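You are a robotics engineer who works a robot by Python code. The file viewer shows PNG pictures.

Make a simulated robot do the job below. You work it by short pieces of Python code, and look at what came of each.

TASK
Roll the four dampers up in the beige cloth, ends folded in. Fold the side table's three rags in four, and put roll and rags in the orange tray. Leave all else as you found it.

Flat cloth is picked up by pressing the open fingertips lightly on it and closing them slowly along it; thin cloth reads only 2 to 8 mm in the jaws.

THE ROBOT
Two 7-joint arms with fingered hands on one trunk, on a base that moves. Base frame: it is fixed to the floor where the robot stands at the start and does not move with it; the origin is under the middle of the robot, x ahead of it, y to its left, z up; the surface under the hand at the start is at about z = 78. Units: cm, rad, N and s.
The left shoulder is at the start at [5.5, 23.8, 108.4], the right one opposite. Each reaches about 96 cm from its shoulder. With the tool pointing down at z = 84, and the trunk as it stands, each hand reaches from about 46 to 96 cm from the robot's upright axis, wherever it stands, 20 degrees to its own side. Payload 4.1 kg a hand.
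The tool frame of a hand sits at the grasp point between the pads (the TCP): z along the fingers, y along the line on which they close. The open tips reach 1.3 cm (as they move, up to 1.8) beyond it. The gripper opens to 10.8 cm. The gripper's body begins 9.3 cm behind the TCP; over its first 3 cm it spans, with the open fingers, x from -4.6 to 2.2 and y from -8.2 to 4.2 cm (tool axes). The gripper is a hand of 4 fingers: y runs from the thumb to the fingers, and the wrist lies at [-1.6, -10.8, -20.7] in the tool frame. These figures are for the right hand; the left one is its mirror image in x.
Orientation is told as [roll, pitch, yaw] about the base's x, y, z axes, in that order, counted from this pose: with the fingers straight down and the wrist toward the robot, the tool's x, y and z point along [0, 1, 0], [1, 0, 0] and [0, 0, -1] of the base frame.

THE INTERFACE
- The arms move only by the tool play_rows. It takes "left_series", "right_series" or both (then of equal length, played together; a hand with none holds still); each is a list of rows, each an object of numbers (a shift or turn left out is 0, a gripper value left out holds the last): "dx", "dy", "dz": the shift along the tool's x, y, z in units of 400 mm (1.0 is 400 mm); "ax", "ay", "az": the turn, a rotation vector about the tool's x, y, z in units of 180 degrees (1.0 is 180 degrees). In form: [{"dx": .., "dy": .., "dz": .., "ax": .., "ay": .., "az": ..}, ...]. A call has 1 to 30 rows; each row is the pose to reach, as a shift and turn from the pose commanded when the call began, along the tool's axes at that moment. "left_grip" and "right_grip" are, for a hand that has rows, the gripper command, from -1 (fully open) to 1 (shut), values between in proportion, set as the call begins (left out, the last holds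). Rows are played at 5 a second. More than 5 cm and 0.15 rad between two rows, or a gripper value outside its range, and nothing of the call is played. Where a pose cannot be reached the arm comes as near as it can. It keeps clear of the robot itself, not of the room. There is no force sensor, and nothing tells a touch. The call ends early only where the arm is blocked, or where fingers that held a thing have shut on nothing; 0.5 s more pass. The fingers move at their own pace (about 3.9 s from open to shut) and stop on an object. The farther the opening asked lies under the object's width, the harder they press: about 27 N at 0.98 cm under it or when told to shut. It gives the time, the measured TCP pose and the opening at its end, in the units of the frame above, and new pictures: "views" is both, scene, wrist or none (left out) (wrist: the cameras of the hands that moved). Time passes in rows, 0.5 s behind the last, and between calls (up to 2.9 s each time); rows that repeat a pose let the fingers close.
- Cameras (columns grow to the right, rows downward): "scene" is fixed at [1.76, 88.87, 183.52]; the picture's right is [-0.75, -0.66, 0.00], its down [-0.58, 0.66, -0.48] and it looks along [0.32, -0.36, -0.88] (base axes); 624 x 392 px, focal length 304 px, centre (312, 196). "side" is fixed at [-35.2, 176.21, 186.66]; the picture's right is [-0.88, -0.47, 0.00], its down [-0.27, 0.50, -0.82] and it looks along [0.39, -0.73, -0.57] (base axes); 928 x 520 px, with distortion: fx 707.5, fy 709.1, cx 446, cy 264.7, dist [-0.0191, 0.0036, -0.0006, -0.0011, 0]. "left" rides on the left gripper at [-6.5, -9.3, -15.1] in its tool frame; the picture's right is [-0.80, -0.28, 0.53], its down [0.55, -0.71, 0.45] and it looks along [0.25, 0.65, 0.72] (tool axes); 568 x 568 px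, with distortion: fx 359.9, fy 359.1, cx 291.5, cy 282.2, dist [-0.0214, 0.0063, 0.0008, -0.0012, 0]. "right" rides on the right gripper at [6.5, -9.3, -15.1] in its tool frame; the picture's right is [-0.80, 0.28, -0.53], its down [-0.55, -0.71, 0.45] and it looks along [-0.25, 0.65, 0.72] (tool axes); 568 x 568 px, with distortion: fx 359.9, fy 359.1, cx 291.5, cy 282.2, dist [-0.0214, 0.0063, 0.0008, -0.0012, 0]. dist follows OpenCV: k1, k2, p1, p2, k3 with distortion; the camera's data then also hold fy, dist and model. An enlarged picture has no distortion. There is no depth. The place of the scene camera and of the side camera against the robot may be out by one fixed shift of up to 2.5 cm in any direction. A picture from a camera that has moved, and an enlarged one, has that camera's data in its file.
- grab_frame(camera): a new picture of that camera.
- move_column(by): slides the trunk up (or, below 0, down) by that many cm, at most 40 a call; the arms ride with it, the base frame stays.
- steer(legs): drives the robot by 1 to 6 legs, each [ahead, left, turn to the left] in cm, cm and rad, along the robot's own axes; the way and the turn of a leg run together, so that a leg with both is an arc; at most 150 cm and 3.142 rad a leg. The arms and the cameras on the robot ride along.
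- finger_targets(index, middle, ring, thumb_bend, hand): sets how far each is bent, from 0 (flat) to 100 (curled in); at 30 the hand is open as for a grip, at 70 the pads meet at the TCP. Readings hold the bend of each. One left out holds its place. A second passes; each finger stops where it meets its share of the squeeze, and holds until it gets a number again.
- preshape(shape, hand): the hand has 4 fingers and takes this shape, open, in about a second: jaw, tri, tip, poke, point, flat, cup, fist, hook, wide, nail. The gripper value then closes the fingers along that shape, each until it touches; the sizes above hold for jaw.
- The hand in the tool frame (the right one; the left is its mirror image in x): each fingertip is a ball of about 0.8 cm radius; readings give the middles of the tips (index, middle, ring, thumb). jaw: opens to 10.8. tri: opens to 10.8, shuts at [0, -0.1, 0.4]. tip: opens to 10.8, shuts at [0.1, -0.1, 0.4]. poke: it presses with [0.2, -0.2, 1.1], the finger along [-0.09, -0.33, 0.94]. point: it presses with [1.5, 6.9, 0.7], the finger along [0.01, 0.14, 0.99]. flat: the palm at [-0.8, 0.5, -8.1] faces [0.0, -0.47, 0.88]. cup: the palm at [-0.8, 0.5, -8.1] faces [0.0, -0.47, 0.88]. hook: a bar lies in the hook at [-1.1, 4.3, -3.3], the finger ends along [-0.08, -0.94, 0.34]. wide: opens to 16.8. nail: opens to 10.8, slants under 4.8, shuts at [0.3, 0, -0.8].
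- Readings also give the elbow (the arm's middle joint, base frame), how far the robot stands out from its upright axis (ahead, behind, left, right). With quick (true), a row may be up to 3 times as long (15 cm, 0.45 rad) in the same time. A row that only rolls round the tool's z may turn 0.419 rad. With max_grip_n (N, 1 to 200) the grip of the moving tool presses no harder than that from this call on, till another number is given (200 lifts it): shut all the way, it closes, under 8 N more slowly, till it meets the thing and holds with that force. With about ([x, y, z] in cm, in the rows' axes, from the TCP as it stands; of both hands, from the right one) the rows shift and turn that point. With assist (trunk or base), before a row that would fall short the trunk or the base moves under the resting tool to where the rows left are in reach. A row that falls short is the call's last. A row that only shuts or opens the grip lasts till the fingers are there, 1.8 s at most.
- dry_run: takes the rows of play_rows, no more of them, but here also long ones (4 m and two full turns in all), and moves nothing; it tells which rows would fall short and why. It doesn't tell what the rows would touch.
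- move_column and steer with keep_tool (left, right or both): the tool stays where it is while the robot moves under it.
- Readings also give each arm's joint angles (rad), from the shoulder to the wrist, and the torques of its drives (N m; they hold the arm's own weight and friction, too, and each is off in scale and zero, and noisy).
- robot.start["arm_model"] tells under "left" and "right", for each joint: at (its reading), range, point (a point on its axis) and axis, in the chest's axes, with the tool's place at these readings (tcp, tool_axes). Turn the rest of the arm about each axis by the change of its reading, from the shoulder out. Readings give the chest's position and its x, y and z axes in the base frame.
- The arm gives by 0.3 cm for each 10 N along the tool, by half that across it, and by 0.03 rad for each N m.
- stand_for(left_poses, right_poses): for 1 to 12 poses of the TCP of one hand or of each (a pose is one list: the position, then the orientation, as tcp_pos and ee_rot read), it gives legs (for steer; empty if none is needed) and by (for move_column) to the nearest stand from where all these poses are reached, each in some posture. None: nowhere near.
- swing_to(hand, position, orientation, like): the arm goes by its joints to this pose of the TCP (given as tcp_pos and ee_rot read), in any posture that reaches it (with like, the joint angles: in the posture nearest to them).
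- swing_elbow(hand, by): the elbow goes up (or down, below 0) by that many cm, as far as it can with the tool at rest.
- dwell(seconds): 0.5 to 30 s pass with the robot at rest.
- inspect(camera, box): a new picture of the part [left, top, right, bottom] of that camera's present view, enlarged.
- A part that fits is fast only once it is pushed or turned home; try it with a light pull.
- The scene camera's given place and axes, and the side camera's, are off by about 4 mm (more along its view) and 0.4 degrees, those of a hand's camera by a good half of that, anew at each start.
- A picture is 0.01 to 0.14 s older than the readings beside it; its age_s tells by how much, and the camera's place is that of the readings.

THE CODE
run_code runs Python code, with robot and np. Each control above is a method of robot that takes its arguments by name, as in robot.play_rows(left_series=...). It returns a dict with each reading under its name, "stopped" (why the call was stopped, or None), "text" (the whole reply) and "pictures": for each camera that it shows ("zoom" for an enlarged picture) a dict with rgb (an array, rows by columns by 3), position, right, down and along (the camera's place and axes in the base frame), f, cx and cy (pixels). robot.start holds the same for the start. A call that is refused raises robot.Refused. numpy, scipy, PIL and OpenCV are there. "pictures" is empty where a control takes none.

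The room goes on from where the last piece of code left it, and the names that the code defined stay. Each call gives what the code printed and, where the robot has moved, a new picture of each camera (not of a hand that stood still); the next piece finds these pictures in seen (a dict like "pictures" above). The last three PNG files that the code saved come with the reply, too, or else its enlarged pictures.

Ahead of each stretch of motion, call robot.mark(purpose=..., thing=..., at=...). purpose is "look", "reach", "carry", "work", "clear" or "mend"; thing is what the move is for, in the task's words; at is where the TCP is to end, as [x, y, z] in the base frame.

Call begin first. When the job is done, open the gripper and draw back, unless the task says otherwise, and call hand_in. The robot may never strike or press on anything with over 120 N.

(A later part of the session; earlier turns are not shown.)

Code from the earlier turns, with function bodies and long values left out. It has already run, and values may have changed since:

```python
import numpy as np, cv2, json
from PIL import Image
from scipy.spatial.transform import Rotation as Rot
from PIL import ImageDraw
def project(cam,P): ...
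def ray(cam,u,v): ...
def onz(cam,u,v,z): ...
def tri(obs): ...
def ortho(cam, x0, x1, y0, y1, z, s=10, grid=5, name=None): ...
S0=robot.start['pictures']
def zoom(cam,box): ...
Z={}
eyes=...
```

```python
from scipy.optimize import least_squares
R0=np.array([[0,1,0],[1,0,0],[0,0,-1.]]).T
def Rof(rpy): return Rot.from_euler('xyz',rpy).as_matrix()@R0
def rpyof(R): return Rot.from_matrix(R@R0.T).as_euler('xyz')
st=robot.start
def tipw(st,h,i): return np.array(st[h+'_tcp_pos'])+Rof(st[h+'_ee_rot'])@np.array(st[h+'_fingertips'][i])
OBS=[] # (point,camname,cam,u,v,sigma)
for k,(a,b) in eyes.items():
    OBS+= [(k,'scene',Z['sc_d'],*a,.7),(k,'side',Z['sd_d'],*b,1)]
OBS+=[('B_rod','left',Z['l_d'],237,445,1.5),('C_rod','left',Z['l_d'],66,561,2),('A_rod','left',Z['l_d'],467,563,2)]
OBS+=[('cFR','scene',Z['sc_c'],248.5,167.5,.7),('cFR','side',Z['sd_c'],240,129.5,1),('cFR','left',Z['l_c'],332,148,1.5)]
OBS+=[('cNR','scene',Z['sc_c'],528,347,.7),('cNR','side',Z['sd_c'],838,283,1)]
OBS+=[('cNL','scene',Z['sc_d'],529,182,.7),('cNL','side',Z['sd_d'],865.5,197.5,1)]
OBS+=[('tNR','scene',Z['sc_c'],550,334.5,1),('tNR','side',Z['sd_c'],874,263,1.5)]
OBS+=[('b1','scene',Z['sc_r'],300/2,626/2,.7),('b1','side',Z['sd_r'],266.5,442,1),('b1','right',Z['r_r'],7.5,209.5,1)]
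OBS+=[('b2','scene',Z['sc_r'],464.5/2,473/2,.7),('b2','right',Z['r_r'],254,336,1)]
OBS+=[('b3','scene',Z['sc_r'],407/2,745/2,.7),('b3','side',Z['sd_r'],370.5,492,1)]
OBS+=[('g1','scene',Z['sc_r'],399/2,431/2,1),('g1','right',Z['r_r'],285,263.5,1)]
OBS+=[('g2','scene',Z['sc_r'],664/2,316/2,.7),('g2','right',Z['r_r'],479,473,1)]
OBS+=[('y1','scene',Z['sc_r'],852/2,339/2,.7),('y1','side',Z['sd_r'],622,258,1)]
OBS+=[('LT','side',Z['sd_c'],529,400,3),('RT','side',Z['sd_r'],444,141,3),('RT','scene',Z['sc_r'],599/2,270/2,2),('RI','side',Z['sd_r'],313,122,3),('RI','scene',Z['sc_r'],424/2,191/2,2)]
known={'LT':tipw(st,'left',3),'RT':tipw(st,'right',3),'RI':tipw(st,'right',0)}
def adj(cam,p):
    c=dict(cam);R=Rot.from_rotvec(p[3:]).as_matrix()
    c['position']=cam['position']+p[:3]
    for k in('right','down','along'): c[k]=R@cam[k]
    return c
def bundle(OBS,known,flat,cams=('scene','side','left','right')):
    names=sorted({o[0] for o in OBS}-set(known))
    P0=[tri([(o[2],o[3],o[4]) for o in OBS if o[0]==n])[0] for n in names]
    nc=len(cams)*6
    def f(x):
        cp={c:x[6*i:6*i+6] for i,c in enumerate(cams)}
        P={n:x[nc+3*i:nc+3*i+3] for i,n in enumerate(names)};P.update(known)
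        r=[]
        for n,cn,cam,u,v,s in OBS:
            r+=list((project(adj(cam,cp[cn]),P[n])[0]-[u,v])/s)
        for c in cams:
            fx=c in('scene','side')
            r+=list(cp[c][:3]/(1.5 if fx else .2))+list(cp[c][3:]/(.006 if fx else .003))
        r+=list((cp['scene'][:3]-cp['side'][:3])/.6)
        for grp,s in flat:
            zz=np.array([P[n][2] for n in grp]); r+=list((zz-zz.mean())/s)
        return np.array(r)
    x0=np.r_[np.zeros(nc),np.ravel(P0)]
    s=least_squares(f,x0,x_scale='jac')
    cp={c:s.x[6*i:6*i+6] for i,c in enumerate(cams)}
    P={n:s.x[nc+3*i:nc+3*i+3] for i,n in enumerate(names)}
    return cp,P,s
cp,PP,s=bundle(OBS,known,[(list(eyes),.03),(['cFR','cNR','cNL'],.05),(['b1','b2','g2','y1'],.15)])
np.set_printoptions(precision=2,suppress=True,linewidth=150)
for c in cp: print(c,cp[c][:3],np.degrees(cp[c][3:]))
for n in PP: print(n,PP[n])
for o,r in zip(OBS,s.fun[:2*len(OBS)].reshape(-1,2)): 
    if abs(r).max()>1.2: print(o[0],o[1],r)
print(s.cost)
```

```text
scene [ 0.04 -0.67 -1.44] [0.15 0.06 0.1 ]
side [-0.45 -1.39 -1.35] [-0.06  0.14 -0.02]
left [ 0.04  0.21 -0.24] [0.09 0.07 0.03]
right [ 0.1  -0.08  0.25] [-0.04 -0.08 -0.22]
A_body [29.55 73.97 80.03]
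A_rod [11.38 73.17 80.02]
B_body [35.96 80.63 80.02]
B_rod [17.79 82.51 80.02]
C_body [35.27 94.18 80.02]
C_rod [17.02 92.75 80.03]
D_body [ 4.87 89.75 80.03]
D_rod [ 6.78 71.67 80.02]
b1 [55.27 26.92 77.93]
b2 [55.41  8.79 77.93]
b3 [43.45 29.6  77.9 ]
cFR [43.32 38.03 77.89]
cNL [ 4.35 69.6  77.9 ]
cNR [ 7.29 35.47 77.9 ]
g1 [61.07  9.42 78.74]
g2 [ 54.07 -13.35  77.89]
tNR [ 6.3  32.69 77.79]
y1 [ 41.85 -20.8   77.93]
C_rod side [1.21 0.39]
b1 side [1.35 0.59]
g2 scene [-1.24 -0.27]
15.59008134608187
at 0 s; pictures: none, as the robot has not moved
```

```python
CAL={c:cp[c].copy() for c in('scene','side')}
CAL['left']=np.zeros(6);CAL['right']=np.zeros(6)
def zoomc(cam,box): return adj(zoom(cam,box),CAL[cam])
def boxfor(cam,x0,x1,y0,y1,z0=78,z1=78,pad=3):
    c=adj(S0[cam],CAL[cam])
    P=np.array([[x,y,z] for x in(x0,x1) for y in(y0,y1) for z in(z0,z1)])
    uv,_=project(c,P);H,W=c['rgb'].shape[:2]
    return [max(0,uv[:,0].min()-pad),max(0,uv[:,1].min()-pad),min(W,uv[:,0].max()+pad),min(H,uv[:,1].max()+pad)]
def omap(cam,x0,x1,y0,y1,z=78,s=20,grid=5,name=None,nt=2,gam=1):
    H=int((x1-x0)*s);W=int((y1-y0)*s);out=np.zeros((H,W,3),'u1')
    xs=np.linspace(x1,x0,nt+1);ys=np.linspace(y1,y0,nt+1)
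    for i in range(nt):
        for j in range(nt):
            c=zoomc(cam,boxfor(cam,xs[i+1],xs[i],ys[j+1],ys[j],z,z))
            im=np.array(ortho(c,x0,x1,y0,y1,z,s,0))
            a,b,cc,d=i*H//nt,(i+1)*H//nt,j*W//nt,(j+1)*W//nt
            out[a:b,cc:d]=im[a:b,cc:d]
    if gam!=1: out=(255*(out/255.)**gam).astype('u1')
    im=Image.fromarray(out);d=ImageDraw.Draw(im,'RGBA')
    if grid:
        for x in np.arange(np.ceil(x0/grid)*grid,x1,grid):
            r=(x1-x)*s; d.line([(0,r),(W,r)],fill=(255,255,255,55)); d.text((2,r-11),f'{x:.0f}',fill=(255,255,0,255))
        for y in np.arange(np.ceil(y0/grid)*grid,y1,grid):
            c=(y1-y)*s; d.line([(c,0),(c,H)],fill=(255,255,255,55)); d.text((c+2,2),f'{y:.0f}',fill=(255,255,0,255))
    if name: im.save(name)
    return im
omap('scene',0,50,30,80,77.9,20,5,'a.png')
omap('side',0,50,30,80,77.9,20,5,'b.png')
# arm model
AM=robot.start['arm_model']
def fk(h,q,full=False):
    m=AM[h];R=np.eye(3);t=np.zeros(3);pts=[];axs=[]
    for i in range(7):
        a=np.array(m['axis'][i]);p=np.array(m['point'][i])
        pts.append(R@p+t);axs.append(R@a)
        Ri=Rot.from_rotvec(a/np.linalg.norm(a)*(q[i]-m['at'][i])).as_matrix()
        t=R@(p-Ri@p)+t;R=R@Ri
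    P=R@np.array(m['tcp'])+t;RR=R@np.array(m['tool_axes']).T
    return (P,RR,np.array(pts),np.array(axs)) if full else (P,RR)
def ik(h,p,R,q0,stand,it=80,k=0.05):
    x,y,th,zc=stand;Rb=Rot.from_euler('z',th).as_matrix()
    pl=Rb.T@(np.array(p)-[x,y,zc]);Rl=Rb.T@R
    rg=np.array(AM[h]['range']);mid=rg.mean(1);hw=(rg[:,1]-rg[:,0])/2;q=np.array(q0,float)
    for n in range(it):
        P,RR,pts,axs=fk(h,q,True)
        e=np.r_[(pl-P)/30,Rot.from_matrix(Rl@RR.T).as_rotvec()]
        J=np.vstack([np.cross(axs,P-pts).T/30,axs.T])
        Ji=J.T@np.linalg.inv(J@J.T+1e-3*np.eye(6))
        u=(q-mid)/hw
        dq=Ji@e+(np.eye(7)-np.linalg.pinv(J)@J)@(-k*(u+6*u**5))*(n<it-15)
        dq*=min(1,.3/(abs(dq).max()+1e-9));q=np.clip(q+dq,rg[:,0]+.02,rg[:,1]-.02)
    P,RR,pts,axs=fk(h,q,True)
    err=np.linalg.norm(pl-P)+30*np.linalg.norm(Rot.from_matrix(Rl@RR.T).as_rotvec())
    return q,err,np.minimum(q-rg[:,0],rg[:,1]-q).min(),pts@Rb.T+[x,y,zc]
def RY(yaw,pitch=0,roll=0):
    # degrees; pitch about the hand's own cross axis (+ = wrist goes forward over the tips)
    return Rot.from_euler('xyz',np.radians([roll,pitch,yaw])).as_matrix()@R0
q0={h:np.array(st[h+'_joint angles']) for h in('left','right')}
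for zc in(107.8,118):
  print(zc)
  for p,yw in[((23,73.7,79),92),((29,81.3,79),84),((28,93.6,79),94),((5.6,82.5,79),6),((21,52,79),4.5),((21,52,79),94)]:
    q,e,m,pts=ik('left',p,RY(yw),q0['left'],(0.2,0.2,0,zc));print(p,yw,q,round(e,2),round(m,2),pts[3])
```

```text
107.8
(23, 73.7, 79) 92 [-0.55  0.85  0.64  2.14  0.42 -1.79  1.37] 0.0 0.22 [-8.5  52.9  87.65]
(29, 81.3, 79) 84 [-0.36  0.94  0.62  1.82  0.44 -1.62  1.12] 0.0 0.39 [-1.83 55.52 87.84]
(28, 93.6, 79) 94 [ 0.05  0.93  0.79  1.24  0.14 -1.51  0.78] 0.0 0.5 [10.77 55.89 86.97]
(5.6, 82.5, 79) 6 [-0.71  0.8   1.31  1.53  1.48 -1.56 -0.82] 0.0 0.44 [-14.8   51.13  90.78]
(21, 52, 79) 4.5 [-0.8   0.51  0.87  2.49  1.1  -1.4   0.03] 9.47 0.02 [-19.67  41.72  85.7 ]
(21, 52, 79) 94 [ 1.16 -0.07  1.8   2.49 -0.88 -1.38 -0.57] 3.35 0.02 [42.49 17.79 91.25]
118
(23, 73.7, 79) 92 [ 0.16  0.22  1.12  1.9  -0.34 -1.58  0.4 ] 0.0 0.42 [14.78 35.05 82.13]
(29, 81.3, 79) 84 [-0.02  0.53  0.82  1.63 -0.01 -1.5   0.67] 0.0 0.51 [ 8.3 45.4 86.3]
(28, 93.6, 79) 94 [ 0.11  0.79  0.84  1.08 -0.02 -1.28  0.75] 0.0 0.72 [13.05 52.64 93.31]
(5.6, 82.5, 79) 6 [-0.63  0.72  1.18  1.41  1.4  -1.44 -0.97] 0.0 0.52 [-13.14  49.57  97.17]
(21, 52, 79) 4.5 [-0.78  0.38  0.62  2.47  0.88 -1.23 -0.15] 0.0 0.04 [-19.46  36.91  92.61]
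(21, 52, 79) 94 [-0.11 -0.2   0.68  2.42 -0.58 -1.73  0.65] 0.0 0.09 [ 5.43 18.27 80.13]
at 0 s; pictures: a.png, b.png
```

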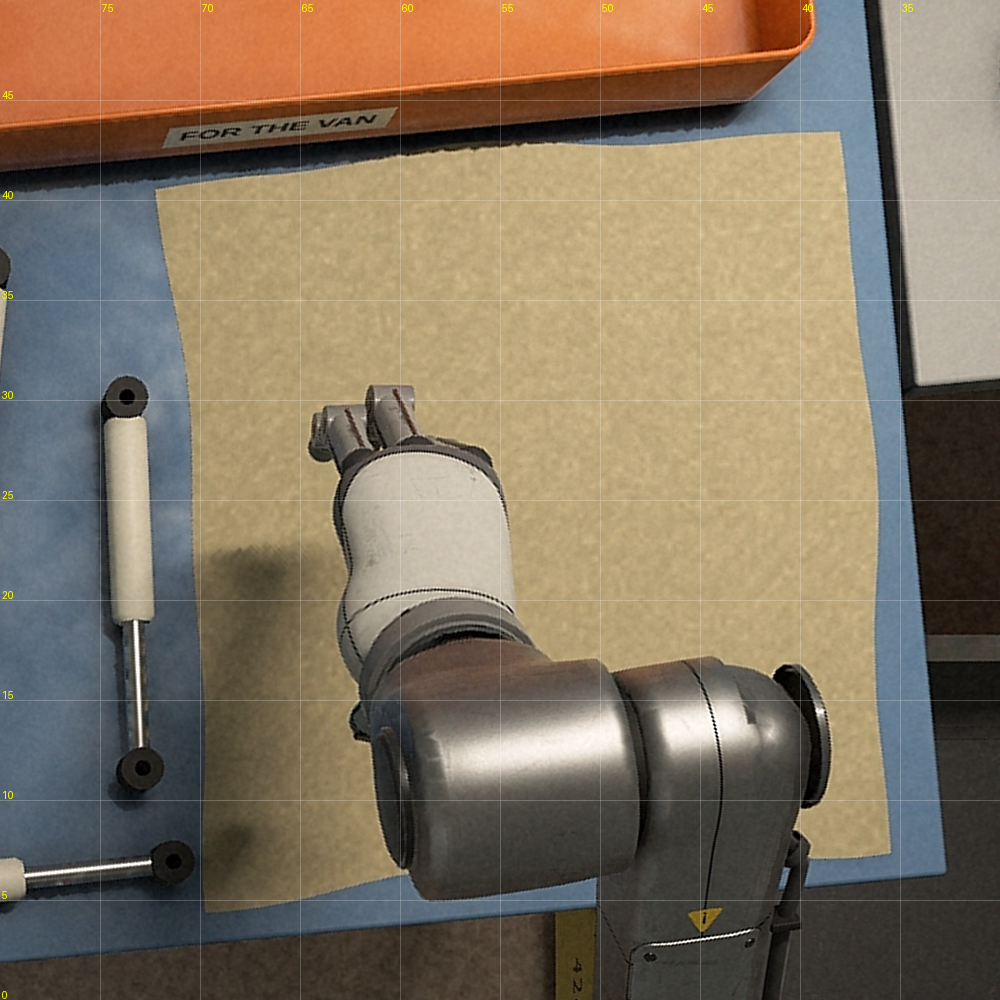

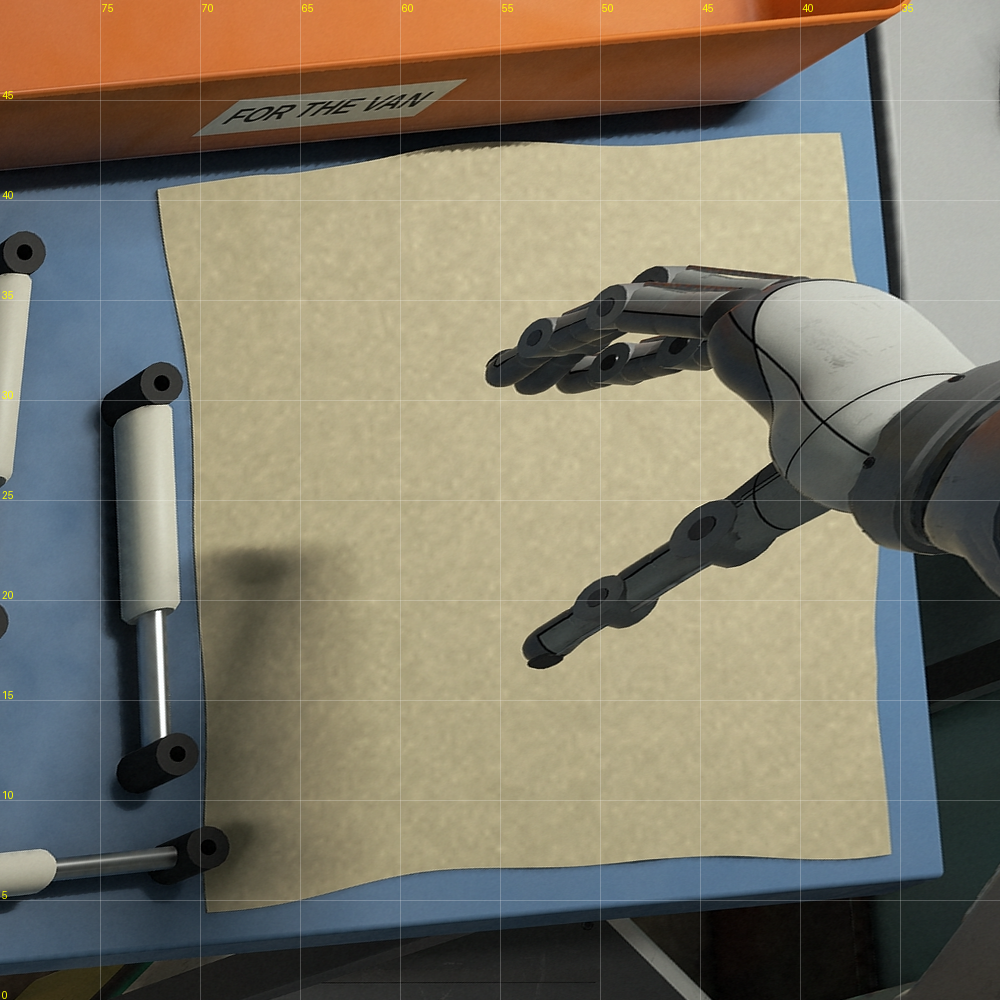

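```python
def rv(a,t):
    K=np.array([[0,-a[2],a[1]],[a[2],0,-a[0]],[-a[1],a[0],0]]);return np.eye(3)+np.sin(t)*K+(1-np.cos(t))*K@K
AMn={h:dict(a=np.array(AM[h]['axis'])/np.linalg.norm(AM[h]['axis'],axis=1)[:,None],p=np.array(AM[h]['point']),at=np.array(AM[h]['at']),tcp=np.array(AM[h]['tcp']),T=np.array(AM[h]['tool_axes']).T) for h in AM}
def fk(h,q,full=False):
    m=AMn[h];R=np.eye(3);t=np.zeros(3);pts=np.zeros((7,3));axs=np.zeros((7,3))
    for i in range(7):
        a=m['a'][i];p=m['p'][i];pts[i]=R@p+t;axs[i]=R@a
        Ri=rv(a,q[i]-m['at'][i]);t=R@(p-Ri@p)+t;R=R@Ri
    P=R@m['tcp']+t;RR=R@m['T']
    return (P,RR,pts,axs) if full else (P,RR)
qn={'left':np.array([0,.6,.8,1.7,.3,-1.3,.3]),'right':np.array([0,.6,-.8,1.7,-.3,1.3,-.3])}
KEY={'left':[((22.3,73.7,79),92),((29,81.3,79),84),((28,93.6,79),94),((5.6,82.5,79),6),((21,52,79),4.5),((8,69,78.5),94),((10,37,78.5),94),((7,53,78.5),4.5),((40,55,78.5),4.5)],
     'right':[((36,70.5,78.5),94),((38.5,38.5,78.5),94),((7,53,78.5),4.5),((40,55,78.5),4.5)]}
for stand in [(-22,25,35,120),(-26,30,30,120),(-30,35,30,120),(-32,45,20,120),(-30,30,40,120),(-25,25,45,120),(-28,35,35,124),(-34,52,5,120)]:
    s_=(stand[0],stand[1],np.radians(stand[2]),stand[3]);print(stand)
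    for h in KEY:
        o=[]
        for p,yw in KEY[h]:
            q,e,m,pts=ik(h,p,RY(yw),qn[h],s_,it=60);o.append(f'{m:.2f}/{pts[3][2]:.0f}'+('' if e<.3 else f'(ERR{e:.0f})'))
        print('  ',h,' '.join(o))
```

```text
(-22, 25, 35, 120)
   left 0.24/88 0.40/93 0.49/99 0.46/99 0.47/89 0.18/83 0.02/86(ERR6) 0.14/85 0.56/97
   right 0.74/104 0.55/113 0.02/101(ERR57) 0.40/89
(-26, 30, 30, 120)
   left 0.20/89 0.36/93 0.46/98 0.38/98 0.53/88 0.13/84 0.02/85(ERR12) 0.20/83 0.52/97
   right 0.56/114 0.55/120 0.13/84 0.46/89
(-30, 35, 30, 120)
   left 0.17/90 0.33/95 0.42/100 0.38/96 0.54/90 0.08/85 0.02/86(ERR19) 0.33/83 0.39/100
   right 0.67/113 0.93/116 0.20/83 0.51/89
(-32, 45, 20, 120)
   left 0.09/90 0.25/92 0.32/94 0.21/92 0.44/88 0.02/85 0.02/86(ERR27) 0.37/82 0.40/100
   right 0.71/111 1.09/113 0.30/82 0.56/89
(-30, 30, 40, 120)
   left 0.22/94 0.30/102 0.37/111(ERR2) 0.58/96 0.55/93 0.12/86 0.02/86(ERR17) 0.39/86 0.22/105
   right 0.55/115 0.87/118 0.18/83 0.49/88
(-25, 25, 45, 120)
   left 0.25/93 0.33/101 0.43/111(ERR3) 0.63/98 0.62/92 0.17/85 0.02/86(ERR10) 0.30/87 0.31/103
   right 1.00/105 0.53/117 0.11/84 0.43/87
(-28, 35, 35, 124)
   left 0.20/94 0.32/99 0.38/105 0.47/96 0.51/92 0.12/88 0.02/90(ERR16) 0.41/86 0.29/104
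   right 0.38/119 0.88/119 0.26/87 0.53/90
(-34, 52, 5, 120)
   left 0.06/89 0.20/90 0.27/91 0.09/89 0.36/86 0.02/85(ERR4) 0.02/89(ERR27) 0.32/82 0.50/96
   right 0.02/109(ERR2) 0.67/109 0.36/82 0.56/94
at 0 s; pictures: none, as the robot has not moved
```

```python
def ik2(h,p,R,q0,stand,it=70,k=0.05,ez=98):
    x,y,th,zc=stand;Rb=rv(np.array([0,0,1.]),th)
    pl=Rb.T@(np.array(p)-[x,y,zc]);Rl=Rb.T@R
    rg=np.array(AM[h]['range']);mid=rg.mean(1);hw=(rg[:,1]-rg[:,0])/2;q=np.array(q0,float)
    for n in range(it):
        P,RR,pts,axs=fk(h,q,True)
        e=np.r_[(pl-P)/30,Rot.from_matrix(Rl@RR.T).as_rotvec()]
        J=np.vstack([np.cross(axs,P-pts).T/30,axs.T])
        Ji=J.T@np.linalg.inv(J@J.T+5e-4*np.eye(6))
        u=(q-mid)/hw;g=-k*(u+6*u**5)
        je=np.r_[np.cross(axs[:3],pts[3]-pts[:3])[:,2],np.zeros(4)]/30
        g+=je*max(0,ez-zc-pts[3][2])*.04
        dq=Ji@e+(np.eye(7)-Ji@J)@g*(n<it-12)
        dq*=min(1,.3/(abs(dq).max()+1e-9));q=np.clip(q+dq,rg[:,0]+.02,rg[:,1]-.02)
    P,RR,pts,axs=fk(h,q,True)
    err=np.linalg.norm(pl-P)+30*np.linalg.norm(Rot.from_matrix(Rl@RR.T).as_rotvec())
    return q,err,np.minimum(q-rg[:,0],rg[:,1]-q).min(),pts@Rb.T+[x,y,zc]
def scan(stands,KEY):
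  for stand in stands:
    s_=(stand[0],stand[1],np.radians(stand[2]),stand[3]);print(stand)
    for h in KEY:
        o=[]
        for kk in KEY[h]:
            q,e,m,pts=ik2(h,kk[0],RY(*kk[1:]),qn[h],s_);o.append(f'{m:.2f}/{pts[3][2]:.0f}'+('' if e<.3 else f'(E{e:.0f})'))
        print('  ',h,' '.join(o))
KEY={'left':[((22.3,73.7,79),92),((28,93.6,79),94),((5.6,82.5,79),6),((21,52,79),4.5),((8,69,78.5),94),((8,69,78.5),-86),((10,37,78.5),94),((10,37,78.5),-86),((38.5,38.5,78.5),-86),((7,53,78.5),4.5),((40,55,78.5),4.5)],
     'right':[((36,70.5,78.5),94),((8,69,78.5),94),((38.5,38.5,78.5),94),((10,37,78.5),94),((7,53,78.5),4.5),((40,55,78.5),4.5)]}
scan([(-22,25,35,126),(-22,15,45,126),(-18,10,50,124),(-10,-5,60,124),(-2,-12,75,124),(-28,35,20,126),(-32,48,5,126),(-20,22,20,128)],KEY)
```

```text
(-22, 25, 35, 126)
   left 0.29/93 0.50/105 0.58/105 0.59/97 0.13/90 0.75/108 0.02/92(E4) 0.47/102 0.14/112(E0) 0.28/97 0.51/101
   right 0.62/106 0.55/99 0.67/115 0.15/100 0.04/91 0.50/95
(-22, 15, 45, 126)
   left 0.39/99 0.11/110(E11) 0.96/104 0.76/98 0.31/90 0.02/117(E18) 0.02/91(E1) 0.02/97(E92) 0.02/115(E58) 0.42/98 0.38/106
   right 0.48/110 0.52/101 0.71/111 0.24/98 0.06/91 0.45/96
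(-18, 10, 50, 124)
   left 0.42/98 0.04/109(E11) 1.07/103 0.72/98 0.38/89 0.02/115(E19) 0.02/90(E1) 0.02/96(E88) 0.02/114(E52) 0.39/99 0.42/105
   right 0.57/107 0.49/100 0.61/108 0.22/97 0.02/91 0.41/94
(-10, -5, 60, 124)
   left 0.37/109 0.10/108(E29) 0.55/110(E5) 0.90/101 0.58/97 0.02/112(E39) 0.07/88 0.02/124(E20) 0.02/114(E49) 0.65/103 0.32/111(E2)
   right 0.40/110(E10) 0.17/110 0.69/103 0.47/97 0.05/100 0.28/101
(-2, -12, 75, 124)
   left 0.36/112(E10) 0.08/108(E40) 0.12/114(E17) 0.70/103 0.52/101 0.02/115(E39) 0.20/87 0.02/122(E17) 0.02/112(E49) 0.98/103 0.21/110(E11)
   right 0.18/111(E8) 0.11/110(E4) 0.60/100 0.54/97 0.17/114 0.62/117
(-28, 35, 20, 126)
   left 0.17/93 0.48/99 0.39/104 0.61/97 0.06/90 0.53/108 0.02/91(E10) 0.53/101 0.25/111(E1) 0.35/88 0.55/100
   right 0.02/112(E7) 0.58/100 0.93/116 0.21/107 0.10/91 0.54/97
(-32, 48, 5, 126)
   left 0.07/93 0.29/96 0.23/100 0.49/97 0.02/91 0.35/107 0.02/93(E19) 0.65/100 0.31/111(E2) 0.22/90 0.55/99
   right 0.02/114(E37) 0.67/101 0.62/111 0.36/120 0.17/90 0.50/99
(-20, 22, 20, 128)
   left 0.26/93 0.64/100 0.55/109 0.44/98 0.22/90 0.65/112 0.02/94 0.30/104 0.68/106 0.21/99 0.80/99
   right 0.02/121(E36) 0.20/104 0.50/123 0.34/98 0.02/108(E63) 0.30/103
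at 0 s; pictures: none, as the robot has not moved
```

```python
KEY={'left':[((22.3,73.7,79),92),((29,81.3,79),84),((28,93.6,79),94),((28,93.6,86),94),((5.6,82.5,79),6),((21,52,79),4.5),((8,69,78.5),-86),((10,37,78.5),-86),((7,53,78.5),4.5),((40,55,78.5),4.5)],
     'right':[((36,70.5,78.5),94),((36,70.5,78.5),80),((38.5,38.5,78.5),94),((53.3,9.8,101.7),0),((40,55,78.5),4.5)]}
scan([(-25,24,35,124),(-24,26,35,124),(-25,27,35,122),(-25,27,38,124)],KEY)
from scipy.spatial.transform import Slerp
from scipy.interpolate import PchipInterpolator
ST=dict(robot.start); CMD={}
def meas(h): return np.array(ST[h+'_tcp_pos'],float),Rof(ST[h+'_ee_rot'])
def sync(*hs):
    for h in hs or('left','right'): CMD[h]=meas(h)
sync()
LOG=[]
def upd(r,show=True):
    ST.update(r);LOG.append({k:v for k,v in r.items() if k!='pictures'})
    if r.get('stopped'): print('STOPPED:',r['stopped'])
    return r
def rep(*hs):
    for h in hs or('left','right'):
        p,R=meas(h)
        print(h,p,'cmd',CMD[h][0],'rpy',np.degrees(ST[h+'_ee_rot']),'w',ST[h+'_width'],'elb',ST[h+'_elbow'],'\n   tips',ST[h+'_fingertips'],'\n   q',ST[h+'_joint angles'],'tq',ST[h+'_joint torques'])
def ang(Ra,Rb): return np.linalg.norm(Rot.from_matrix(Ra.T@Rb).as_rotvec())
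def mkpath(h,wps,v=3.0,w=0.12,n=None,ease=True,start=None):
    """smooth path through waypoints (pos,R); v cm per row, w rad per row"""
    p0,Rr=start or CMD[h];P=[np.array(p0,float)];Rs=[Rr]
    for p,R in wps: P.append(np.array(p,float));Rs.append(Rs[-1] if R is None else R)
    P=np.array(P)
    d=np.array([max(np.linalg.norm(P[i+1]-P[i])/v,ang(Rs[i],Rs[i+1])/w,1e-3) for i in range(len(P)-1)])
    t=np.r_[0,np.cumsum(d)]
    f=PchipInterpolator(t,P) if len(P)>2 else (lambda s:P[0]+np.outer(s/t[-1],P[1]-P[0]))
    sl=Slerp(t,Rot.from_matrix(np.array(Rs)))
    N=n or max(2,int(np.ceil(t[-1]*(1.2 if ease else 1))))
    s=np.arange(1,N+1)/N
    if ease:
        a=min(.25,3/N);vm=1/(1-a)
        s=np.where(s<a,vm*s*s/(2*a),np.where(s>1-a,1-vm*(1-s)**2/(2*a),vm*(s-a/2)))
    s=np.clip(s*t[-1],0,t[-1])
    return list(zip(f(s),sl(s).as_matrix()))
def rows(h,poses,base=None):
    p0,Rr=base or CMD[h];out=[]
    for p,R in poses:
        d=Rr.T@(p-p0)/40;a=Rot.from_matrix(Rr.T@R).as_rotvec()/np.pi
        out.append(dict(dx=float(d[0]),dy=float(d[1]),dz=float(d[2]),ax=float(a[0]),ay=float(a[1]),az=float(a[2])))
    return out
def G(w): return float(np.clip(1-2*w/10.8,-1,1))
def play(left=None,right=None,lw=None,rw=None,views=None,**kw):
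    ps={h:list(p) for h,p in(('left',left),('right',right)) if p is not None}
    N=max(len(p) for p in ps.values())
    for h in ps: ps[h]+= [ps[h][-1]]*(N-len(ps[h]))
    k=int(np.ceil(N/30));cuts=np.linspace(0,N,k+1).round().astype(int)
    for i in range(k):
        a={h+'_series':rows(h,ps[h][cuts[i]:cuts[i+1]]) for h in ps}
        if i==0:
            if lw is not None:a['left_grip']=G(lw)
            if rw is not None:a['right_grip']=G(rw)
        if views and i==k-1:a['views']=views
        r=upd(robot.play_rows(**a,**kw))
        if r.get('stopped'):
            print(r['text'][:600]);sync(*ps);return r
        for h in ps: CMD[h]=ps[h][cuts[i+1]-1]
    return r
def dry(left=None,right=None):
    a={}
    ps={h:list(p) for h,p in(('left',left),('right',right)) if p is not None}
    N=max(len(p) for p in ps.values())
    for h in ps:
        p=ps[h]+[ps[h][-1]]*(N-len(ps[h]))
        if N>30: p=[p[i] for i in np.linspace(0,N-1,30).round().astype(int)]
        a[h+'_series']=rows(h,p)
    r=robot.dry_run(**a);print(r['text'][:900]);return r
def hold(h,n=1): return [CMD[h]]*n
```

```text
(-25, 24, 35, 124)
   left 0.30/93 0.44/99 0.32/110 0.51/108 0.61/103 0.63/98 0.71/107 0.51/102 0.28/97 0.48/102
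   right 0.32/110 0.60/105 0.44/124 0.48/122 0.51/95
(-24, 26, 35, 124)
   left 0.26/92 0.42/98 0.46/105 0.49/105 0.55/103 0.60/97 0.74/107 0.48/102 0.26/97 0.49/101
   right 0.62/114 0.67/104 0.60/123 0.45/122 0.47/94
(-25, 27, 35, 122)
   left 0.21/91 0.42/97 0.50/103 0.47/103 0.51/103 0.58/97 0.72/106 0.48/101 0.23/97 0.48/100
   right 0.57/114 0.72/103 0.40/123 0.48/122 0.44/92
(-25, 27, 38, 124)
   left 0.28/94 0.39/100 0.35/109 0.46/107 0.58/102 0.66/97 0.73/106 0.56/102 0.31/97 0.40/103
   right 0.47/117 0.77/103 0.48/124 0.47/121 0.48/92
at 0 s; pictures: none, as the robot has not moved
```

```python
robot.mark(purpose='reach',thing='the dampers and the beige cloth',at=[18.8,63.7,88.5])
r=upd(robot.move_column(by=15,keep_tool='both'));print(r['text'])
r=upd(robot.steer(legs=[[-20,16,0.62]],keep_tool='both'));print(r['text'])
```

```text
t: 2.8
left_tcp_pos: [18.84, 63.74, 88.37]
left_ee_rot: [-0.002, 0.0, -0.002]
left_width: 10.75
left_shape: jaw
left_bend: [30.0, 30.0, 30.0, 30.0]
left_fingertips: [[-0.96, 6.07, 0.39], [0.98, 6.1, 0.38], [2.77, 6.15, -0.02], [0.72, -6.09, 0.23]]
left_joint angles: [-0.672, 0.522, 0.995, 2.218, 1.264, -1.445, -0.424]
left_joint torques: [-6.63, 11.81, 6.1, 6.18, -0.65, 0.89, 0.05]
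left_elbow: [-15.9, 43.1, 97.7]
right_tcp_pos: [53.25, 9.86, 101.68]
right_ee_rot: [-0.003, -0.002, 0.005]
right_width: 10.8
right_shape: jaw
right_bend: [30.0, 30.0, 30.0, 30.0]
right_fingertips: [[0.89, 6.15, 0.37], [-1.05, 6.21, 0.4], [-2.83, 6.16, 0.0], [-0.7, -6.05, 0.16]]
right_joint angles: [1.635, 0.436, -1.332, 1.785, -2.128, 1.571, -1.456]
right_joint torques: [22.49, 8.53, 11.84, 1.01, 0.14, 0.05, -0.23]
right_elbow: [47.4, -24.3, 128.5]
trunk travel left (down, up): [-73.5, 20.5]
robot x, y, heading: [0.4, -0.01, -0.003]
stands out: [61.0, 29.0, 70.0, 32.0]
chest position: [0.25, 0.26, 122.51]
chest axes: [[1.0, 0.0, -0.0021], [0.0, 1.0, -0.0021], [0.0021, 0.0021, 1.0]]
t: 8.9
left_tcp_pos: [18.86, 63.55, 88.54]
left_ee_rot: [0.0, -0.003, -0.005]
left_width: 10.75
left_shape: jaw
left_bend: [30.0, 30.0, 30.0, 30.0]
left_fingertips: [[-0.96, 6.07, 0.39], [0.98, 6.1, 0.38], [2.77, 6.15, -0.02], [0.72, -6.09, 0.23]]
left_joint angles: [0.503, 0.431, -0.279, 1.852, 0.663, -1.485, -0.01]
left_joint torques: [18.12, 5.59, 4.26, 7.44, -1.09, 1.09, -0.01]
left_elbow: [-21.6, 56.4, 93.8]
right_tcp_pos: [52.99, 9.39, 101.7]
right_ee_rot: [0.002, -0.005, 0.002]
right_width: 10.8
right_shape: jaw
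right_bend: [30.0, 30.0, 30.0, 30.0]
right_fingertips: [[0.89, 6.15, 0.37], [-1.05, 6.21, 0.4], [-2.83, 6.16, 0.0], [-0.7, -6.05, 0.16]]
right_joint angles: [1.328, 1.482, -1.363, 1.747, -2.047, 1.187, -1.817]
right_joint torques: [18.4, 8.96, 12.03, -0.71, 0.25, -0.28, -0.31]
right_elbow: [30.3, -22.5, 131.1]
trunk travel left (down, up): [-73.5, 20.5]
robot x, y, heading: [-24.01, 9.14, 0.615]
stands out: [74.0, 29.0, 45.0, 65.0]
chest position: [-23.47, 9.42, 122.79]
chest axes: [[0.8183, 0.5748, -0.0038], [-0.5748, 0.8183, 0.001], [0.0037, 0.0014, 1.0]]
at 9 s; pictures: scene, right, side
```

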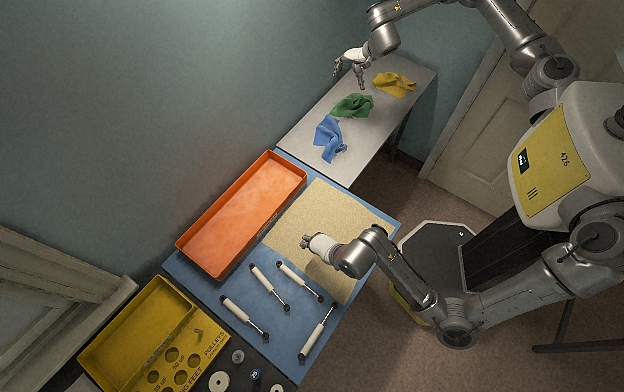

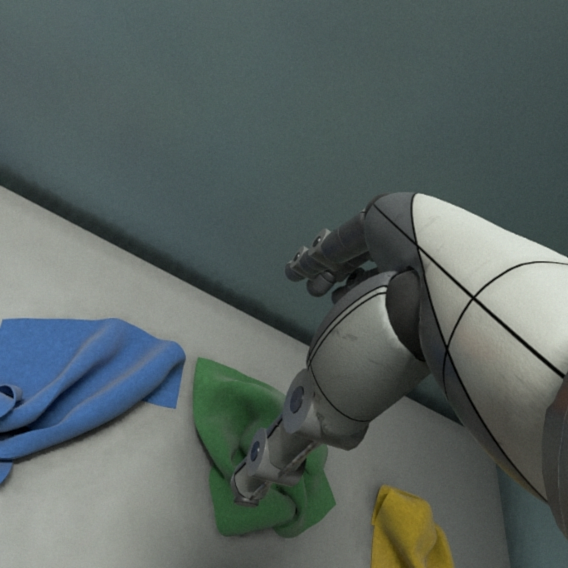

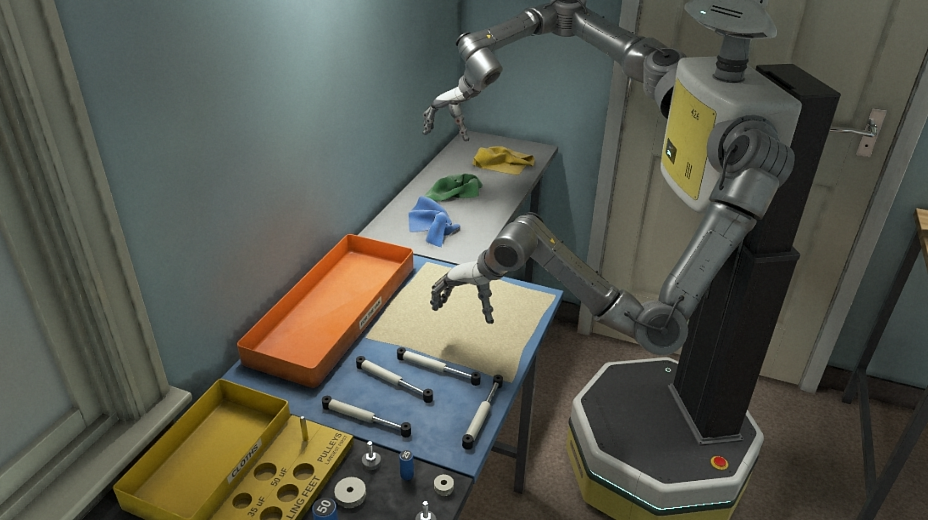

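```python
r=upd(robot.steer(legs=[[9.4,14.6,0.0]],keep_tool='both'));print(r['text'])
sync()
for h,n in(('left','cFR'),('right','b2')):
    c=robot.grab_frame(camera=h)['pictures'][h]
    print(h,project(adj(c,cp[h]),PP[n])[0],project(adj(c,cp[h]),PP['B_rod' if h=='left' else 'g1'])[0])
    Image.fromarray(c['rgb']).resize((1136,1136),Image.LANCZOS).save(h+'.png')
```

```text
t: 13.0
left_tcp_pos: [18.9, 63.45, 88.56]
left_ee_rot: [-0.002, -0.004, 0.0]
left_width: 10.75
left_shape: jaw
left_bend: [30.0, 30.0, 30.0, 30.0]
left_fingertips: [[-0.96, 6.07, 0.39], [0.98, 6.1, 0.38], [2.77, 6.15, -0.02], [0.72, -6.09, 0.23]]
left_joint angles: [0.433, 0.236, -0.543, 2.084, 0.361, -1.618, 0.251]
left_joint torques: [16.26, 0.33, 2.85, 7.83, -1.24, 1.03, -0.01]
left_elbow: [-20.2, 65.9, 89.8]
right_tcp_pos: [53.3, 9.44, 101.72]
right_ee_rot: [0.0, -0.005, 0.007]
right_width: 10.8
right_shape: jaw
right_bend: [30.0, 30.0, 30.0, 30.0]
right_fingertips: [[0.89, 6.15, 0.37], [-1.05, 6.21, 0.4], [-2.83, 6.16, 0.0], [-0.7, -6.05, 0.16]]
right_joint angles: [1.161, 1.845, -1.389, 1.758, -1.894, 0.871, -2.108]
right_joint torques: [12.15, 11.35, 11.79, -0.78, 0.42, -0.43, -0.24]
right_elbow: [21.1, -15.4, 134.3]
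trunk travel left (down, up): [-73.5, 20.5]
robot x, y, heading: [-24.31, 26.38, 0.616]
stands out: [65.0, 29.0, 37.0, 68.0]
chest position: [-23.97, 26.31, 122.79]
chest axes: [[0.815, 0.5795, -0.0029], [-0.5795, 0.815, 0.0019], [0.0034, 0.0001, 1.0]]
left [485.03  54.99] [165.  516.5]
right [175.12 411.06] [197.28 359.77]
at 13 s; pictures: scene, right, side, left.png, right.png
```

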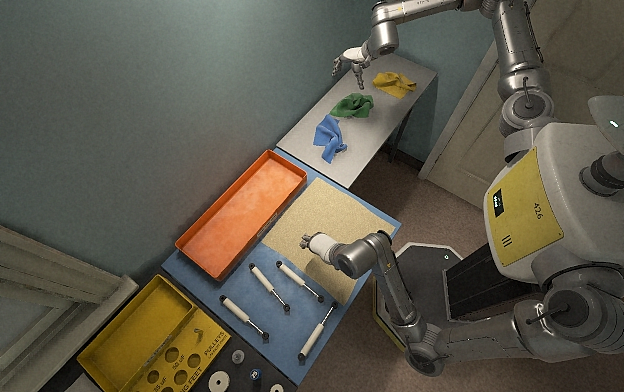

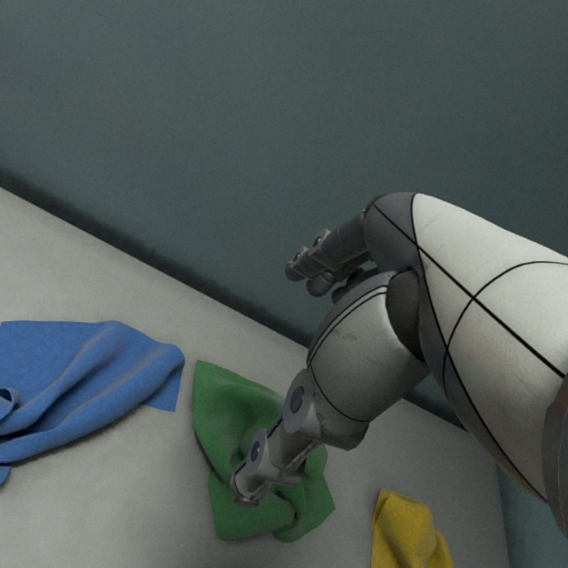

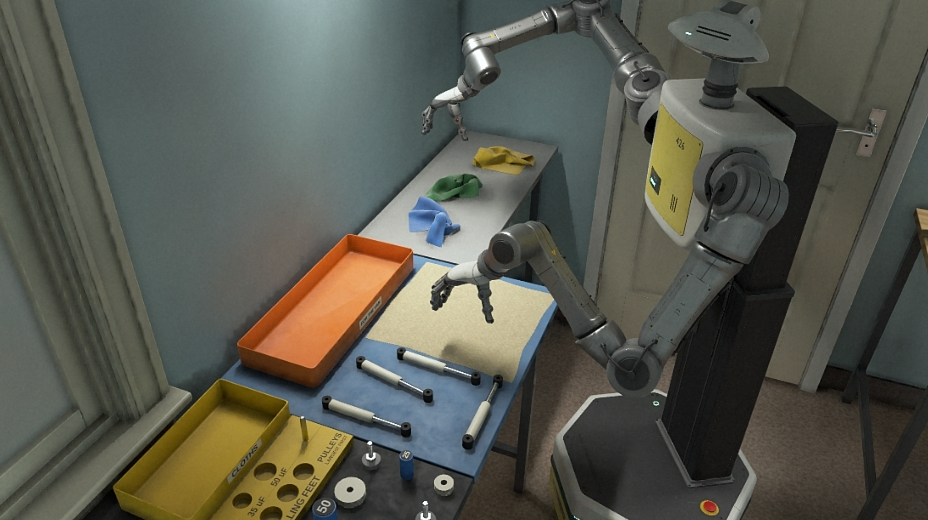

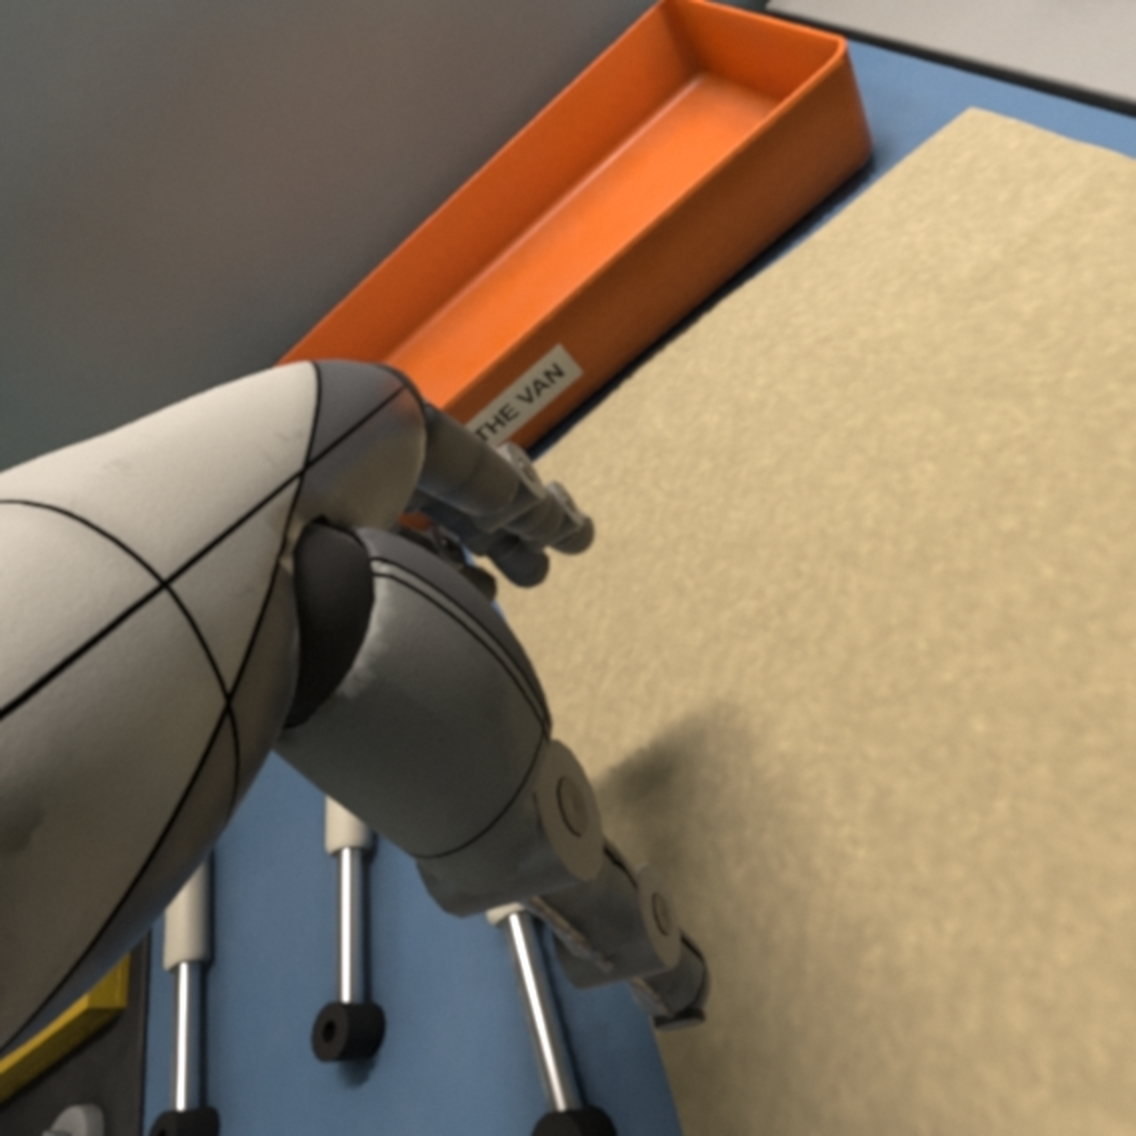

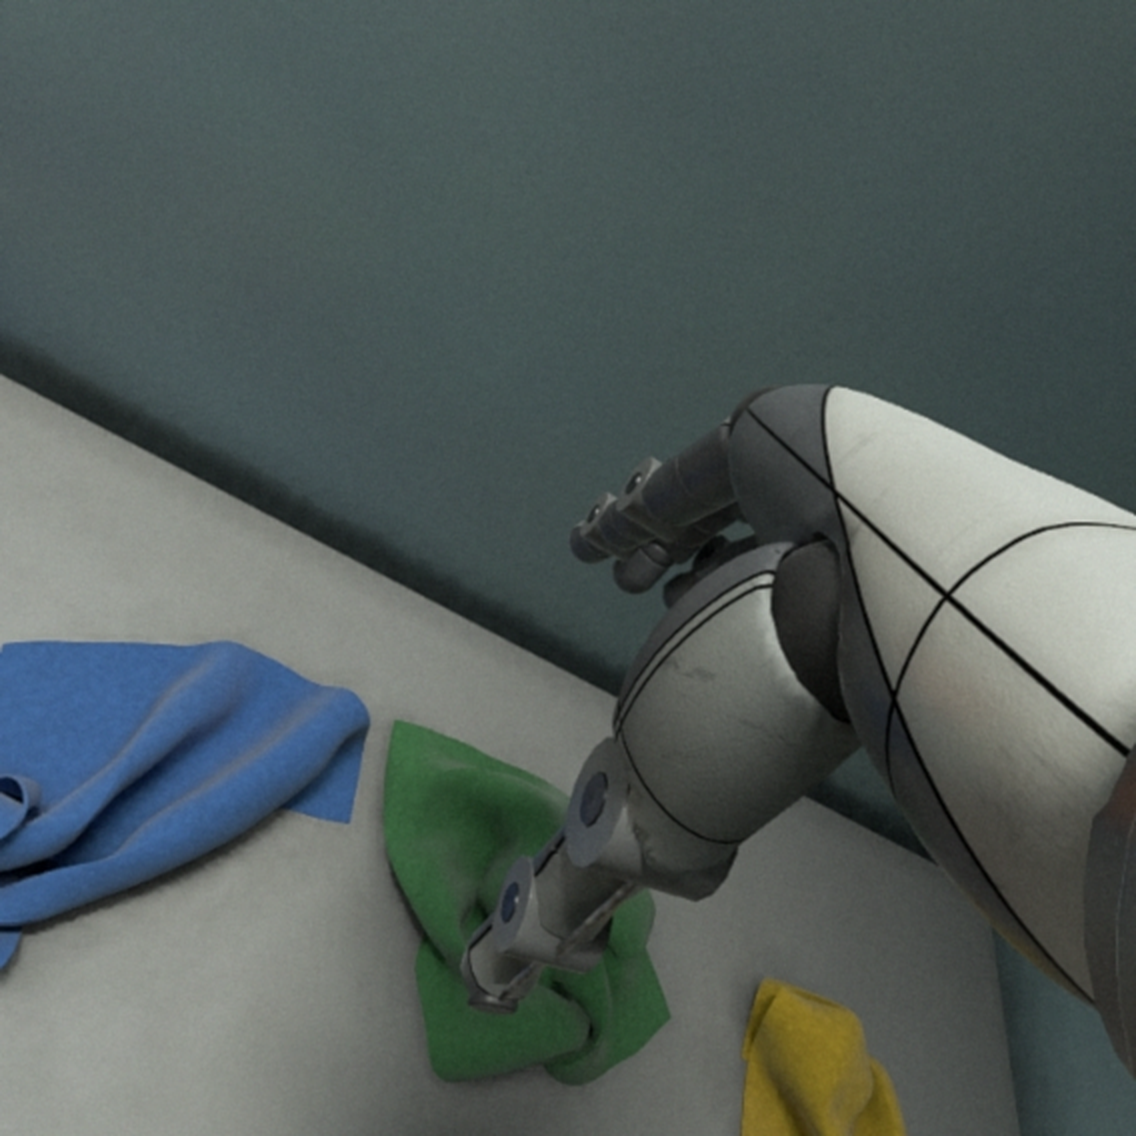

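```python
def stand():
    c=ST['chest position'];return (c[0],c[1],ST['robot x, y, heading'][2],c[2])
def track(h,poses,q=None,verbose=True):
    q=np.array(ST[h+'_joint angles']) if q is None else q;out=[]
    for p,R in poses:
        q,e,m,pts=ik2(h,p,R,q,stand(),it=14,k=0,ez=0);out.append((e,m,*pts[3]))
    o=np.array(out)
    if verbose: print(h,'maxerr %.2f minmargin %.2f minelbz %.0f end elbow'%(o[:,0].max(),o[:,1].min(),o[:,4].min()),o[-1,2:],'q',q)
    return q
for ez in(90,100,108):
    q,e,m,pts=ik2('left',*CMD['left'],np.array(ST['left_joint angles']),stand(),it=200,k=0.0,ez=ez);print('ez',ez,q,pts[3])
    cur=CMD['left']
    for tgt in [((22.3,73.7,79.3),RY(92)),((21,53,80),RY(4.5)),((28.8,81.4,79.3),RY(84)),((21,53,80),RY(4.5)),((5.6,82.5,79.3),RY(6)),((21,53,80),RY(4.5)),((28,93.6,79.3),RY(94))]:
        ps=mkpath('left',[tgt],start=cur);q=track('left',ps,q);cur=ps[-1]
```

```text
ez 90 [ 0.43  0.25 -0.54  2.08  0.37 -1.61  0.26] [-20.07  66.    90.  ]
left maxerr 0.00 minmargin 0.25 minelbz 88 end elbow [-10.57  56.05  91.29] q [ 0.53 -0.11 -0.39  1.32 -0.52 -1.76  1.42]
left maxerr 0.00 minmargin 0.25 minelbz 87 end elbow [-20.54  59.24  87.38] q [ 0.33  0.11 -0.81  1.91  0.06 -1.44  0.45]
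left maxerr 0.00 minmargin 0.38 minelbz 87 end elbow [-5.97 61.36 96.32] q [ 0.75 -0.02 -0.35  1.   -0.35 -1.52  1.35]
left maxerr 0.00 minmargin 0.38 minelbz 87 end elbow [-20.59  58.11  87.09] q [ 0.32  0.08 -0.79  1.91  0.05 -1.44  0.41]
left maxerr 0.00 minmargin 0.46 minelbz 87 end elbow [-36.95  72.49  92.36] q [ 0.16  0.63 -0.31  1.99  0.66 -1.23  0.04]
left maxerr 0.00 minmargin 0.46 minelbz 87 end elbow [-20.58  58.24  87.12] q [ 0.32  0.09 -0.79  1.91  0.05 -1.44  0.41]
left maxerr 0.00 minmargin 0.45 minelbz 87 end elbow [ -2.09  66.4  103.49] q [ 0.97  0.08 -0.26  0.54 -0.26 -1.31  1.46]
ez 100 [ 0.67  0.64 -0.93  2.12  0.55 -1.33  0.71] [-21.63  79.3  100.  ]
left maxerr 0.00 minmargin 0.11 minelbz 94 end elbow [-12.    66.15  93.95] q [ 0.65  0.18 -0.79  1.42 -0.04 -1.89  1.76]
left maxerr 0.00 minmargin 0.12 minelbz 93 end elbow [-17.59  72.62  95.12] q [ 0.64  0.42 -1.18  1.96  0.24 -1.32  0.94]
left maxerr 0.00 minmargin 0.41 minelbz 95 end elbow [-7.74 68.97 99.04] q [ 0.83  0.22 -0.8   1.1   0.1  -1.59  1.63]
left maxerr 0.00 minmargin 0.41 minelbz 94 end elbow [-17.74  72.29  94.79] q [ 0.63  0.41 -1.17  1.96  0.23 -1.32  0.93]
left maxerr 0.00 minmargin 0.44 minelbz 95 end elbow [-38.64  84.39 107.48] q [ 0.45  1.12 -0.96  2.    0.64 -0.75  0.61]
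left maxerr 0.00 minmargin 0.44 minelbz 95 end elbow [-17.76  72.24  94.74] q [ 0.63  0.41 -1.17  1.96  0.23 -1.32  0.93]
left maxerr 0.00 minmargin 0.50 minelbz 95 end elbow [ -4.2   70.42 104.22] q [ 0.99  0.23 -0.77  0.67  0.2  -1.38  1.62]
ez 108 [ 0.88  0.8  -1.22  2.14  0.57 -1.14  0.96] [-20.45  83.93 108.  ]
left maxerr 0.00 minmargin 0.11 minelbz 98 end elbow [-11.63  71.79  98.04] q [ 0.78  0.33 -1.03  1.49  0.25 -1.9   2.  ]
left maxerr 0.00 minmargin 0.12 minelbz 98 end elbow [-14.34  77.36 101.7 ] q [ 0.85  0.53 -1.42  1.97  0.29 -1.21  1.22]
left maxerr 0.00 minmargin 0.44 minelbz 101 end elbow [ -7.77  73.07 102.71] q [ 0.93  0.34 -1.08  1.17  0.36 -1.57  1.82]
left maxerr 0.00 minmargin 0.44 minelbz 101 end elbow [-14.45  77.26 101.5 ] q [ 0.84  0.52 -1.42  1.97  0.29 -1.22  1.21]
left maxerr 0.00 minmargin 0.44 minelbz 102 end elbow [-36.05  87.19 114.16] q [ 0.72  1.23 -1.37  1.98  0.49 -0.56  0.93]
left maxerr 0.00 minmargin 0.44 minelbz 101 end elbow [-14.5  77.2 101.4] q [ 0.84  0.52 -1.41  1.97  0.29 -1.22  1.2 ]
left maxerr 0.00 minmargin 0.54 minelbz 101 end elbow [ -4.95  73.02 106.14] q [ 1.04  0.33 -1.07  0.74  0.47 -1.37  1.75]
at 13 s; pictures: none, as the robot has not moved
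```

```python
TZ=77.85
ex=np.array([np.cos(np.radians(4.5)),np.sin(np.radians(4.5)),0]);ey=np.array([-ex[1],ex[0],0]);ez=np.array([0,0,1.])
def dgrip(n,s):
    b,r_=PP[n+'_body'],PP[n+'_rod'];d=(r_-b)*[1,1,0];d/=np.linalg.norm(d)
    return (b+s*d)*[1,1,0],np.degrees(np.arctan2(d[1],d[0]))
g,a=dgrip('A',6.6);yaw=(a-90)%360;print(g,yaw)
ps=mkpath('left',[(g+[0,-1.0,85],RY(yaw-8)),(g+[0,0,82.5],RY(yaw)),(g+[0,0,79.95],RY(yaw))],v=1.6,w=.115)
print(len(ps));dry(left=ps)
robot.mark(purpose='reach',thing='first damper',at=list(g+[0,0,79.95]))
r=play(left=ps,lw=3.8);rep('left')
z=zoomc('side',boxfor('side',12,32,68,80,78,92));Image.fromarray(z['rgb']).save('a.png')
```

```text
[22.96 73.68  0.  ] 92.54941625407514
20
every row is in reach
left fingertips at the last pose, as now bent (base frame): [[23.5, 79.9, 79.6], [21.6, 79.8, 79.6], [19.8, 79.8, 80.0], [22.4, 67.6, 79.8]]
left [22.87 73.75 79.98] cmd [22.96 73.68 79.95] rpy [-0.23 -0.11 92.48] w 3.85 elb [-11.4, 62.7, 92.8] 
   tips [[-0.85, 2.61, 0.4], [0.96, 2.67, 0.33], [2.76, 2.79, 0.05], [0.16, -2.76, 0.28]] 
   q [0.618, 0.07, -0.644, 1.377, -0.218, -1.878, 1.637] tq [19.29, -0.5, 2.71, 8.97, -2.08, -0.07, 0.0]
at 18 s; pictures: scene, left, side, a.png
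```

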